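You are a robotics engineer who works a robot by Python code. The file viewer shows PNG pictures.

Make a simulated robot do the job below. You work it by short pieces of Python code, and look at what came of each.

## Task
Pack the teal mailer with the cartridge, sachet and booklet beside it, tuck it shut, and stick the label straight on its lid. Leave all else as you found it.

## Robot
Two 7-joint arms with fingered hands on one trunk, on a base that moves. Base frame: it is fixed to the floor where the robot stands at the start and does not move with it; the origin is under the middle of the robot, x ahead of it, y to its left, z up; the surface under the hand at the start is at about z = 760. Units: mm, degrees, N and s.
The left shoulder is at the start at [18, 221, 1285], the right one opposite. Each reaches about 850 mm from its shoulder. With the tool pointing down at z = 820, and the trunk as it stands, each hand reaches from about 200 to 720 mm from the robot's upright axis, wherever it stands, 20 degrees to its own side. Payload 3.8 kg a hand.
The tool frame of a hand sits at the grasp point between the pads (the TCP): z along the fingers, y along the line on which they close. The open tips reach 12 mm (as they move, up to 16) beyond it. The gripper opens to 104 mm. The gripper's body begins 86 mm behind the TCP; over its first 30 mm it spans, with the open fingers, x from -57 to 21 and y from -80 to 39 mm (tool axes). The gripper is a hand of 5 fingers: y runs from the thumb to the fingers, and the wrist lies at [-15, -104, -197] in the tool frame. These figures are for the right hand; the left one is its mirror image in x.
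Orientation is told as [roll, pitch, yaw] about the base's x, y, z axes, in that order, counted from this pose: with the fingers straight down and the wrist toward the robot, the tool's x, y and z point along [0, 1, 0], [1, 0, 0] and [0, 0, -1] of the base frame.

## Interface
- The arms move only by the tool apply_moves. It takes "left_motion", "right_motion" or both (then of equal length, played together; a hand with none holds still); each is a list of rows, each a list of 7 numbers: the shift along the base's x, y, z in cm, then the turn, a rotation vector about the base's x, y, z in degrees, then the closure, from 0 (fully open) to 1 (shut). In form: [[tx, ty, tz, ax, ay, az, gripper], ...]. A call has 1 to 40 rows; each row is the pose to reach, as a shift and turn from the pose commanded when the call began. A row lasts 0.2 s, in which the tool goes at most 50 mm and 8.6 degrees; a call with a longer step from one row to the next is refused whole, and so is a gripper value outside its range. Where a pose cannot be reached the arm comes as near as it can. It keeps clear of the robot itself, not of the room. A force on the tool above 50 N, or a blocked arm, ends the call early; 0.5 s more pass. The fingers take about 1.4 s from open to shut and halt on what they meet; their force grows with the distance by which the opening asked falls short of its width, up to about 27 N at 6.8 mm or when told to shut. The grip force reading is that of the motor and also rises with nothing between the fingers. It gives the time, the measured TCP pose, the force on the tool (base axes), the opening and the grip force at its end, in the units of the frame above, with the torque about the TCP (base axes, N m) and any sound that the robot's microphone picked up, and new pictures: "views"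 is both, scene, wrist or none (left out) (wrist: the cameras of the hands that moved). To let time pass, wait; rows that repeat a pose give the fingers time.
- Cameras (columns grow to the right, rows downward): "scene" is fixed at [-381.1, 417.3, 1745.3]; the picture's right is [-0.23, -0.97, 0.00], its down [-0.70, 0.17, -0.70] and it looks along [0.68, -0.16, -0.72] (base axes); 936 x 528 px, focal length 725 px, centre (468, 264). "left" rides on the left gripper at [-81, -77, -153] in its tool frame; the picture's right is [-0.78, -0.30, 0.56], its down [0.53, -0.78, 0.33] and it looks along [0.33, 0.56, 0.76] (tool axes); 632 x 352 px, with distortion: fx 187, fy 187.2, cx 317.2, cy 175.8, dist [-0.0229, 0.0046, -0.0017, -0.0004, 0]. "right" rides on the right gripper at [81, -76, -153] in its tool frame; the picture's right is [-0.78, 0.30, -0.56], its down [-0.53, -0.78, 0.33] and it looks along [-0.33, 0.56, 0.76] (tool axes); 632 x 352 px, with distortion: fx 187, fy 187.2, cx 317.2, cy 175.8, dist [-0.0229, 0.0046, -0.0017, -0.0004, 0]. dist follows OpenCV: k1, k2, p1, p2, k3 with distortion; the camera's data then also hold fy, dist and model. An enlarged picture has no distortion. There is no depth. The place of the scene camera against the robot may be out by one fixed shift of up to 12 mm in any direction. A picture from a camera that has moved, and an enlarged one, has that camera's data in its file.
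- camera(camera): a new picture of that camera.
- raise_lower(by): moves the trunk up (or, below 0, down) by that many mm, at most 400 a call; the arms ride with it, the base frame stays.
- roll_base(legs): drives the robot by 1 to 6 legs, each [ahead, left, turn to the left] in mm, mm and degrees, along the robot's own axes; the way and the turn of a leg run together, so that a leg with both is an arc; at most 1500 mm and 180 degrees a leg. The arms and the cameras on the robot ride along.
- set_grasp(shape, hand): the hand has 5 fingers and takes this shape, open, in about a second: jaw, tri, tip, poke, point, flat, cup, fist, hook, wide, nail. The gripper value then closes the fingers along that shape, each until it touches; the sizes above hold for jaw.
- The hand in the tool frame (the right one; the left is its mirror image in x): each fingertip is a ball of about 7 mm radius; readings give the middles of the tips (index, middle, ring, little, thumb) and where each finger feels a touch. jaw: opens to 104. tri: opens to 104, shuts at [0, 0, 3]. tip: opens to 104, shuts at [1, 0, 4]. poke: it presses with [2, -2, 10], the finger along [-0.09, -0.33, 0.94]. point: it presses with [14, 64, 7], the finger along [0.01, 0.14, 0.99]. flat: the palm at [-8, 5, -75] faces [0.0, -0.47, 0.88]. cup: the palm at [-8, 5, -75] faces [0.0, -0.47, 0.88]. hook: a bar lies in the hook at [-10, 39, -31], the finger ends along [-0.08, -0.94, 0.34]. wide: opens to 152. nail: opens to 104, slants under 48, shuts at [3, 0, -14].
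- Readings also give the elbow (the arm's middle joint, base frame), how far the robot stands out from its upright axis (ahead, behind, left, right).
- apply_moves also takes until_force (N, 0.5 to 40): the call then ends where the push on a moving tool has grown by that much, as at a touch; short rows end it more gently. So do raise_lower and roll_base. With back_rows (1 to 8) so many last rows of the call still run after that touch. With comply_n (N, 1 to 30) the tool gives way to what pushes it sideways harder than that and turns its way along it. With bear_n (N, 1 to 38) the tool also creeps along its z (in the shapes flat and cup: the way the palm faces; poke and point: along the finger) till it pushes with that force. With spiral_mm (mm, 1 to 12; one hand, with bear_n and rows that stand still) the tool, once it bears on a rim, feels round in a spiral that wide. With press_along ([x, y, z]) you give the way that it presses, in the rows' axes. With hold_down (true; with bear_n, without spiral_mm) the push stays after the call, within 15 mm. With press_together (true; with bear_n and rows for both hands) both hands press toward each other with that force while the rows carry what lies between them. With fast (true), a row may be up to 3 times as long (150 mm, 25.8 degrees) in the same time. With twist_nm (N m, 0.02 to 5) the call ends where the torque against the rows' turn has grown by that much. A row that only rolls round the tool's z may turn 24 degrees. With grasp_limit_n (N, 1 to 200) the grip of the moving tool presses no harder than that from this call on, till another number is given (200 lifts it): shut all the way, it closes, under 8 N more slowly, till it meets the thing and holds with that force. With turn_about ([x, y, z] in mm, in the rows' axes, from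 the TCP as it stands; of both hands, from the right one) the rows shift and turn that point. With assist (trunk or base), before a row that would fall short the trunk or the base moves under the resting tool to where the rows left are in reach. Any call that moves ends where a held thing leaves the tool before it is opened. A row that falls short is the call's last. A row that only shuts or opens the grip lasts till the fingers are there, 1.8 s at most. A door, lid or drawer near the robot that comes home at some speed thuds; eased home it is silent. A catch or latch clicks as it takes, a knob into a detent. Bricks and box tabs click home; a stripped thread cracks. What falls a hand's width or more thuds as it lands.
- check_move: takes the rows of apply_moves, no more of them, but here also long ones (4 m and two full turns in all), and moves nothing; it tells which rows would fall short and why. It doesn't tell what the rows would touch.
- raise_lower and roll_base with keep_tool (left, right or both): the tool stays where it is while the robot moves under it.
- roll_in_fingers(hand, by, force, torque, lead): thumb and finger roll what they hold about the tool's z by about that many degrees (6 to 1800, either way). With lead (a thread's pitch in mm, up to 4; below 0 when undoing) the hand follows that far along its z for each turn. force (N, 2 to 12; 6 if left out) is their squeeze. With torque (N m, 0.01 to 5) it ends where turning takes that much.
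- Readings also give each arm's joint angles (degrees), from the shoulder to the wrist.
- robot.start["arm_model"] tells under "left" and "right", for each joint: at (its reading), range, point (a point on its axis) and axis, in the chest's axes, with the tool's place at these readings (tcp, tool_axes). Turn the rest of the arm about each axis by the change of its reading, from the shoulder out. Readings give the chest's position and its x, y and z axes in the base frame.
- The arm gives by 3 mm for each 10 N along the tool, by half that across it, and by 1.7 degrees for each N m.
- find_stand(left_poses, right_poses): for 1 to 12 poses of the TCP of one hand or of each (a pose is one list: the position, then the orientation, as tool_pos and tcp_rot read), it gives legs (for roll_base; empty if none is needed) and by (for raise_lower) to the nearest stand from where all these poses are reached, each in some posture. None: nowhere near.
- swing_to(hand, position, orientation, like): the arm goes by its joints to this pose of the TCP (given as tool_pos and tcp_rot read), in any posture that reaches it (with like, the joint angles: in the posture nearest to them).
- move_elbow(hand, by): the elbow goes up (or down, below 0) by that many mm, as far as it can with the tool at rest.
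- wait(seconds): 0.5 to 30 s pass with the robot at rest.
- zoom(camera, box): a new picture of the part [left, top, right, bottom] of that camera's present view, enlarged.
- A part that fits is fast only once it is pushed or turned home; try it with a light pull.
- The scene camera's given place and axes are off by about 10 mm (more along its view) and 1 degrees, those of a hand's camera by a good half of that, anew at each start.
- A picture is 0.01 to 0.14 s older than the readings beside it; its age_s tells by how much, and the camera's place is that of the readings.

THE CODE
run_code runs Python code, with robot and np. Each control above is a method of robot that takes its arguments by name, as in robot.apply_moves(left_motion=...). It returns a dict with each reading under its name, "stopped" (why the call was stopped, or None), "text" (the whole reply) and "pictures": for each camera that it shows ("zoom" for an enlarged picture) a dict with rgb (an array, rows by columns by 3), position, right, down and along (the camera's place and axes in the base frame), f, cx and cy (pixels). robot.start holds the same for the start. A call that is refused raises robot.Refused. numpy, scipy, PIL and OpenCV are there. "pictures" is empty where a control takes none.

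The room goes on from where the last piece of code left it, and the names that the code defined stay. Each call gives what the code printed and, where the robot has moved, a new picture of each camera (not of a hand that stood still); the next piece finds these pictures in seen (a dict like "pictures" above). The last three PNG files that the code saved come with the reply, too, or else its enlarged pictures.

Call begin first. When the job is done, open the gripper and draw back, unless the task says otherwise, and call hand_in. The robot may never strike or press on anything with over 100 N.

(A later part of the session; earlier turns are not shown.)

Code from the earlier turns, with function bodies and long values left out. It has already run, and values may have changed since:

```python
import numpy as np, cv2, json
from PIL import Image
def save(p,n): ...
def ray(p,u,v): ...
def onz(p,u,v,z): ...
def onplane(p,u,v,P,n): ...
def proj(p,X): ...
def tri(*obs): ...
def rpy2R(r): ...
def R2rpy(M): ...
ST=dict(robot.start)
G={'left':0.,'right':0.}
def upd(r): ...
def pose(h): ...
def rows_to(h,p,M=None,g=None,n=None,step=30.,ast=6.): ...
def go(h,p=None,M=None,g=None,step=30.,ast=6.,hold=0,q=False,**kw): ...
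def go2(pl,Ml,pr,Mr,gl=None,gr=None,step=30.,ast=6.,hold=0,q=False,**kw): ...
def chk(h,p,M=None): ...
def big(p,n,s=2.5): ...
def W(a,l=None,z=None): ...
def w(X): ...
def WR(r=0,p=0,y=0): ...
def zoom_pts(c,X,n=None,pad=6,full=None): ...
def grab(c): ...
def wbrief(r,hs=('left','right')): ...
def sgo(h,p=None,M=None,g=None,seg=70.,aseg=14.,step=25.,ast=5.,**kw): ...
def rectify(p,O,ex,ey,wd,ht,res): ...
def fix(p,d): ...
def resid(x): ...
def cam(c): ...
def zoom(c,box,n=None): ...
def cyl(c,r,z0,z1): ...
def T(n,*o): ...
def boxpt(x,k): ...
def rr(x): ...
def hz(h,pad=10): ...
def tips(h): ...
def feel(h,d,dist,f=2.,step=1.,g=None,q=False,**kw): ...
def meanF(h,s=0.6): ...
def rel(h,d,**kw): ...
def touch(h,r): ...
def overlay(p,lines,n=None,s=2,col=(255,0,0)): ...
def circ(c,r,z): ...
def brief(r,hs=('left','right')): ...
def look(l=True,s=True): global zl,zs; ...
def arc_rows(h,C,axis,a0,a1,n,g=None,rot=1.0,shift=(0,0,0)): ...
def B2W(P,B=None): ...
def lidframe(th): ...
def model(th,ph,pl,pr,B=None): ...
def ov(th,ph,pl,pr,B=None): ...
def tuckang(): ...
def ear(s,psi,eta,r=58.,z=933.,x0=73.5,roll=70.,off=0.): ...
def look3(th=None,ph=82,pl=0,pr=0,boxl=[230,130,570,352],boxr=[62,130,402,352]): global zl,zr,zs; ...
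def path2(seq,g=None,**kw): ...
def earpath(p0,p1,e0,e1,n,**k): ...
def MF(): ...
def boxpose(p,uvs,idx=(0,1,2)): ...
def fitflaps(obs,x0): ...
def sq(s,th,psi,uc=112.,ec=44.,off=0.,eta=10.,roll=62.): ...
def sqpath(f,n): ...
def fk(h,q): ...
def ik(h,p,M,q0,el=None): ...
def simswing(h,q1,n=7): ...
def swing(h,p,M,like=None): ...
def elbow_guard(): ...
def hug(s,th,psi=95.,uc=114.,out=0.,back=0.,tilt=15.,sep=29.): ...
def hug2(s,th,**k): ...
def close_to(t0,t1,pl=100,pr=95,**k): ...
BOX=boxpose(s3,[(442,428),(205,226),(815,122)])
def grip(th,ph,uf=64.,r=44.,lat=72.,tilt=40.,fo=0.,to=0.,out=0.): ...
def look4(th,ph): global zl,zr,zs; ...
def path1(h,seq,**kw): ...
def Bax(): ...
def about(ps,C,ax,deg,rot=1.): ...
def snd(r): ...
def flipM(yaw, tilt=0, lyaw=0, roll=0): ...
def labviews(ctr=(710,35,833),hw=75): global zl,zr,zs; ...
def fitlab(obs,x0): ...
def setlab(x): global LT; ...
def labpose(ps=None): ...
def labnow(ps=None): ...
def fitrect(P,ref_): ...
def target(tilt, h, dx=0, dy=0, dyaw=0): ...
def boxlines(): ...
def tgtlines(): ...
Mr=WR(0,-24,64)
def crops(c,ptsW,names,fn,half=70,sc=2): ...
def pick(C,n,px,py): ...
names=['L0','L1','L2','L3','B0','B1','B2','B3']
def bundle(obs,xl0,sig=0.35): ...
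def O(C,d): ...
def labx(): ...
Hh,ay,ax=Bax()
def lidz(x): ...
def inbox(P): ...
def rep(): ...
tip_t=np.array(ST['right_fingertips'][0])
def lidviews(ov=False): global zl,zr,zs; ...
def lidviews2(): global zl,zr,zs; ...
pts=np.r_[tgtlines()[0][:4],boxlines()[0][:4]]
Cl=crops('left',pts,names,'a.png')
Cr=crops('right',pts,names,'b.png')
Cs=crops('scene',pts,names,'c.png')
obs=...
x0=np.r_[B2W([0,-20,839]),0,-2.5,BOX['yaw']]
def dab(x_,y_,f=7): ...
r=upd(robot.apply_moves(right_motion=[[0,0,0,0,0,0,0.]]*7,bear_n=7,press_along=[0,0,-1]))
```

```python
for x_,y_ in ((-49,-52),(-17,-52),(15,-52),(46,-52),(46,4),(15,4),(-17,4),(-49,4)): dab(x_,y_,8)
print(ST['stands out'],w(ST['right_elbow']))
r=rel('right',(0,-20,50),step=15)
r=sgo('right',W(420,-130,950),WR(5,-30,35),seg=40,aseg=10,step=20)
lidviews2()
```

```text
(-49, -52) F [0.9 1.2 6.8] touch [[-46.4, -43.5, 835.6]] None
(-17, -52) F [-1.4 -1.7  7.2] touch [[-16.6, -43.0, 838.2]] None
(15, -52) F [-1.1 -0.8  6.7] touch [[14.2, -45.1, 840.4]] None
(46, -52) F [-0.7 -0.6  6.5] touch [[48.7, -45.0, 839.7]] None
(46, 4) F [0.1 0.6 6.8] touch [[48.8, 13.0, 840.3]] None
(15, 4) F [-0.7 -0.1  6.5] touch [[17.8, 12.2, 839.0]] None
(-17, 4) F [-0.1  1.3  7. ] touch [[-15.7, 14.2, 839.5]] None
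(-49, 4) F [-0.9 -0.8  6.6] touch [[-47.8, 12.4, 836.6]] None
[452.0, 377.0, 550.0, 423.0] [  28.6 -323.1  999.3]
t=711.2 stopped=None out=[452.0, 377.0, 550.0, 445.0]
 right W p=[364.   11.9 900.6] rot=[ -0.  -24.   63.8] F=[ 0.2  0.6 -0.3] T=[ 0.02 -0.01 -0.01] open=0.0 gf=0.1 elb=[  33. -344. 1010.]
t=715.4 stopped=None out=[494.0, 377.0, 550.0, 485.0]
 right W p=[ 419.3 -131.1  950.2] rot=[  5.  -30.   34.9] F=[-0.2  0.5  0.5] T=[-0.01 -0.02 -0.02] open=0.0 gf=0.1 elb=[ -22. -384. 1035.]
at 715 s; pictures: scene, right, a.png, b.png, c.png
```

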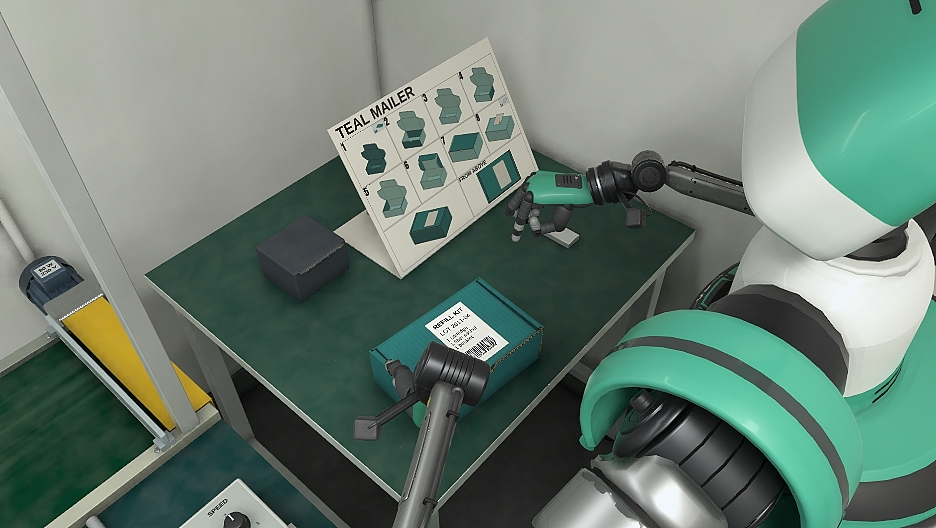

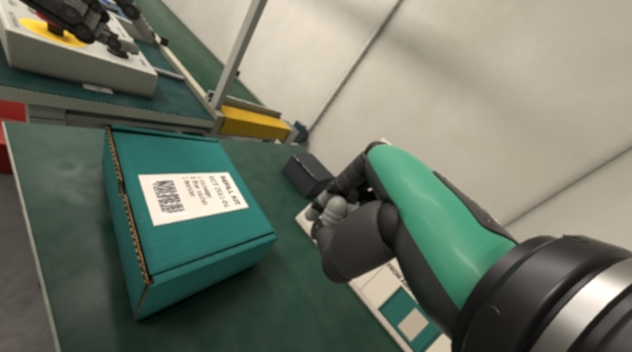

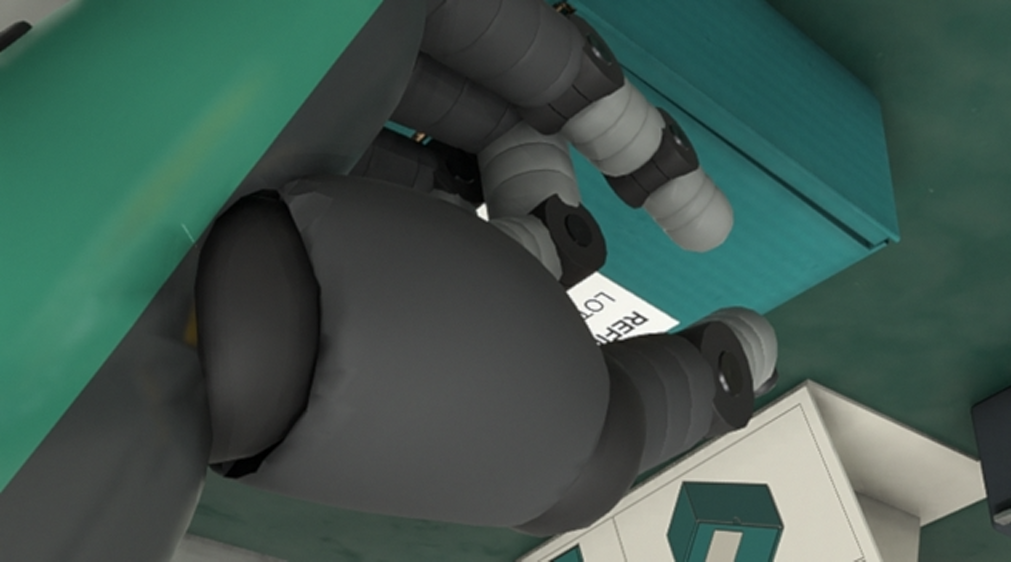

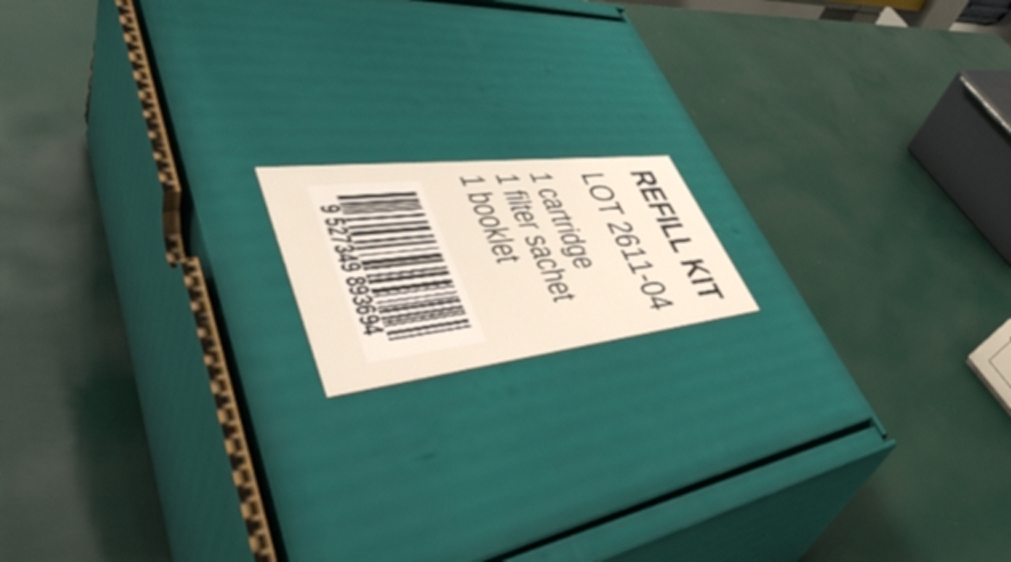

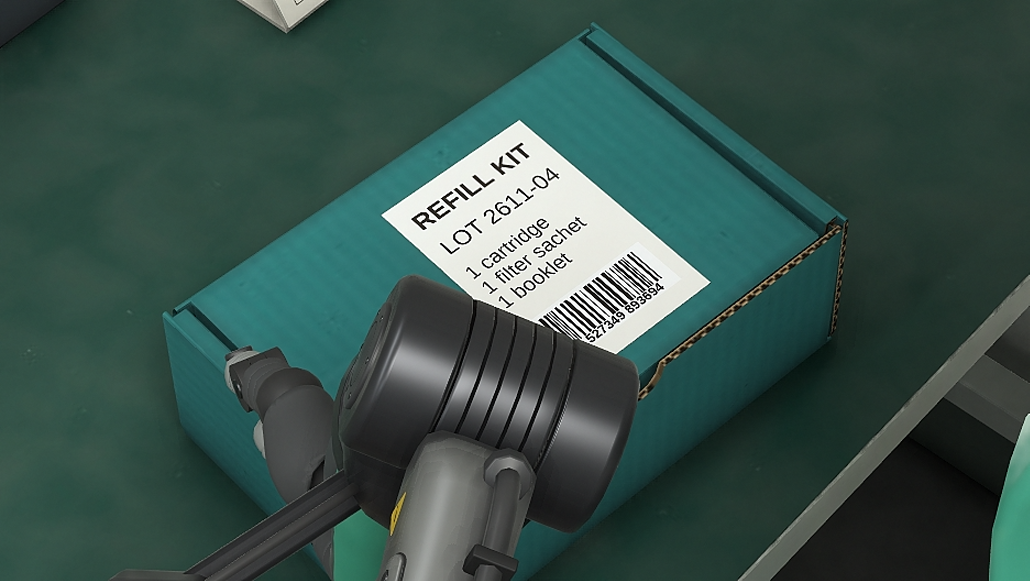

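```python
r=sgo('left',W(400,275,1010),step=20)
r=sgo('right',W(400,-150,1010),WR(5,-30,25),seg=40,aseg=10,step=20)
r=upd(robot.set_grasp(shape='jaw',hand='left'));G['left']=0.
r=upd(robot.set_grasp(shape='jaw',hand='right'));G['right']=0.
r=upd(robot.wait(seconds=5));brief(r);snd(r)
s4=zoom('scene',[350,265,560,450],'a.png')
ex=-ay;ey=-ax
im=rectify(s4,W(B2W([100,140,840.5]))+W(2.5,1.9,-1.7),ex,ey,280,200,0.3)
Image.fromarray(im).save('b.png')
g_=im.min(2)>170
n_,lab_,st_,_=cv2.connectedComponentsWithStats(cv2.morphologyEx(g_.astype(np.uint8),cv2.MORPH_CLOSE,np.ones((5,5),np.uint8)))
k=1+np.argmax(st_[1:,4]);ys,xs=np.nonzero(lab_==k);rc=cv2.minAreaRect(np.c_[xs,ys].astype(np.float32))
print('label centre in box',100-rc[0][1]*0.3,140-rc[0][0]*0.3,'size',np.array(rc[1])*0.3,'angle',rc[2])
save(robot.start['pictures']['scene'],'c.png')
```

```text
t=717.4 stopped=None out=[494.0, 377.0, 580.0, 484.0]
 left W p=[ 399.4  277.4 1010.9] rot=[  17.4   67.5 -178.5] F=[-0.7  0.  -0.2] T=[ 0.03 -0.01 -0.03] open=13.3 gf=0.0 elb=[  21.  536. 1240.]
t=719.1 stopped=None out=[470.0, 377.0, 580.0, 465.0]
 right W p=[ 400.1 -150.2 1007.2] rot=[  5.2 -30.   24.8] F=[ 0.2 -0.5  0.7] T=[ 0.01 -0.05  0.04] open=0.0 gf=0.1 elb=[ -54. -364. 1026.]
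t=726.1 stopped=None out=[507.0, 377.0, 580.0, 462.0]
 left W p=[ 399.4  277.3 1011.3] rot=[  17.3   67.5 -178.5] F=[-0.2 -0.1  0. ] T=[-0.03 -0.    0.  ] open=96.8 gf=0.0 elb=[  21.  536. 1240.]
 right W p=[ 399.2 -148.9 1008.8] rot=[  5.2 -30.   24.3] F=[0.1 0.2 0.3] T=[-0.01  0.01  0.01] open=97.3 gf=0.0 elb=[ -51. -360. 1023.]
label centre in box 2.499743652343753 -18.12559814453124 size [ 76.8 117.8] angle 0.5866257548332214
at 726 s; pictures: scene, right, left, a.png, b.png, c.png
```

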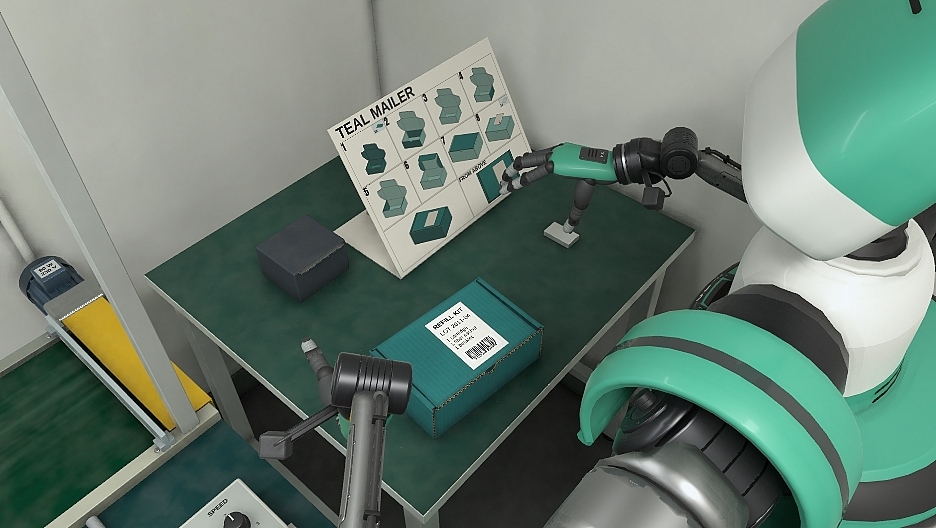

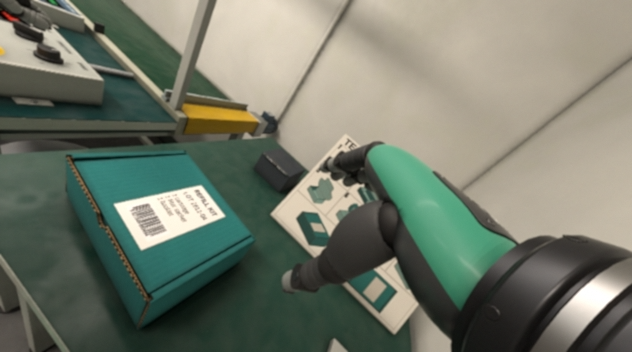

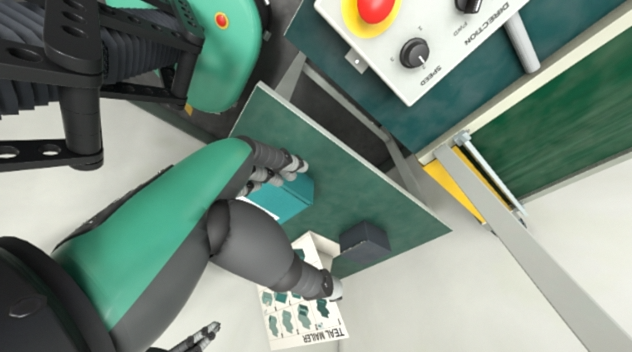

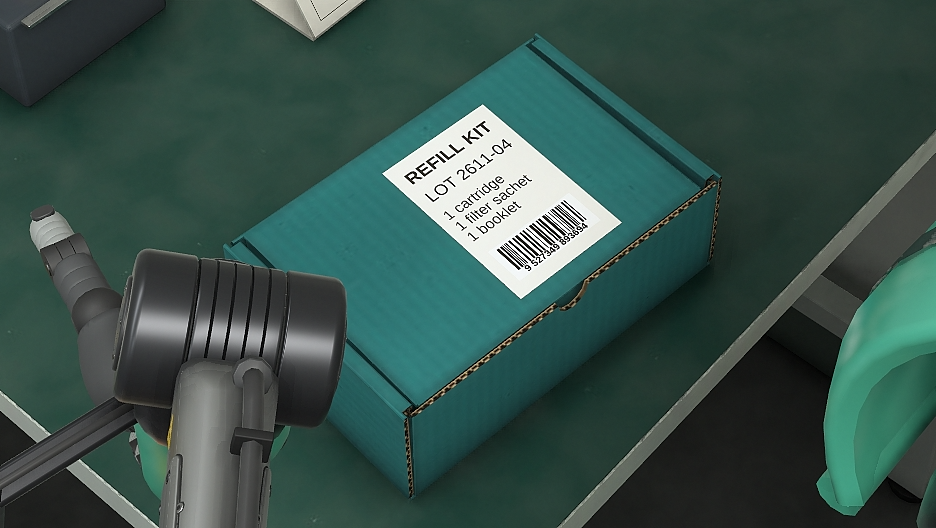

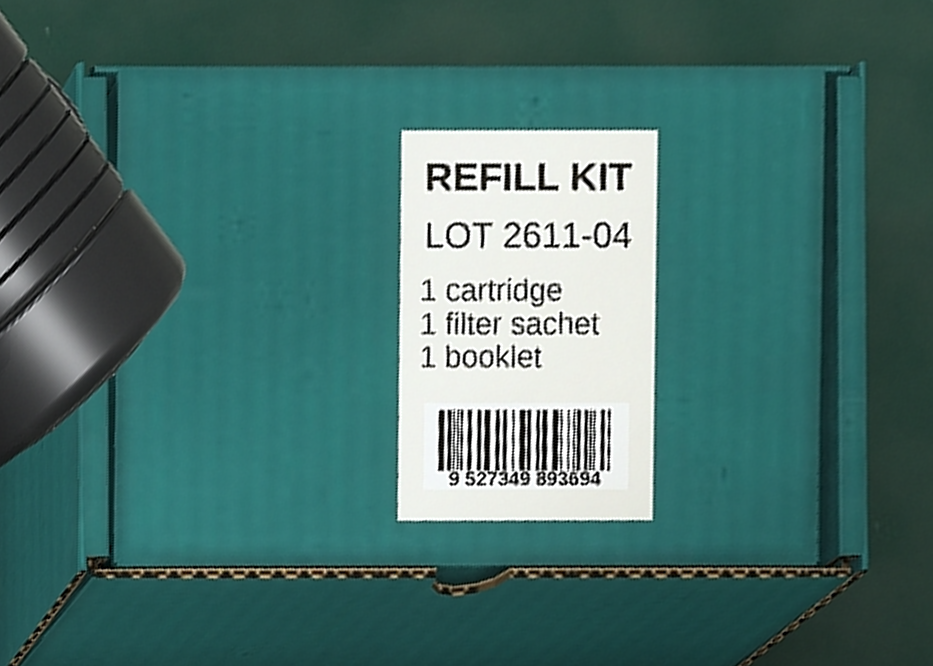

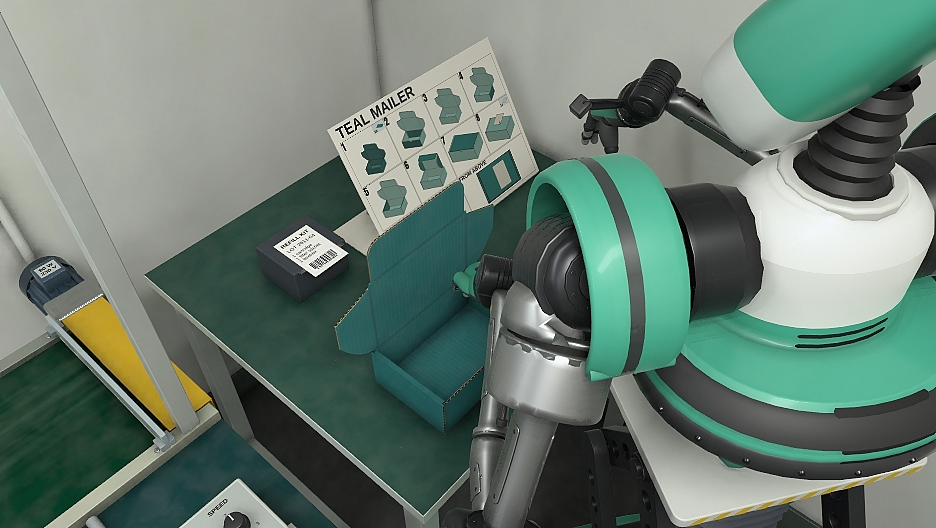

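Request:
hand_in()

```text
Handed in.
```

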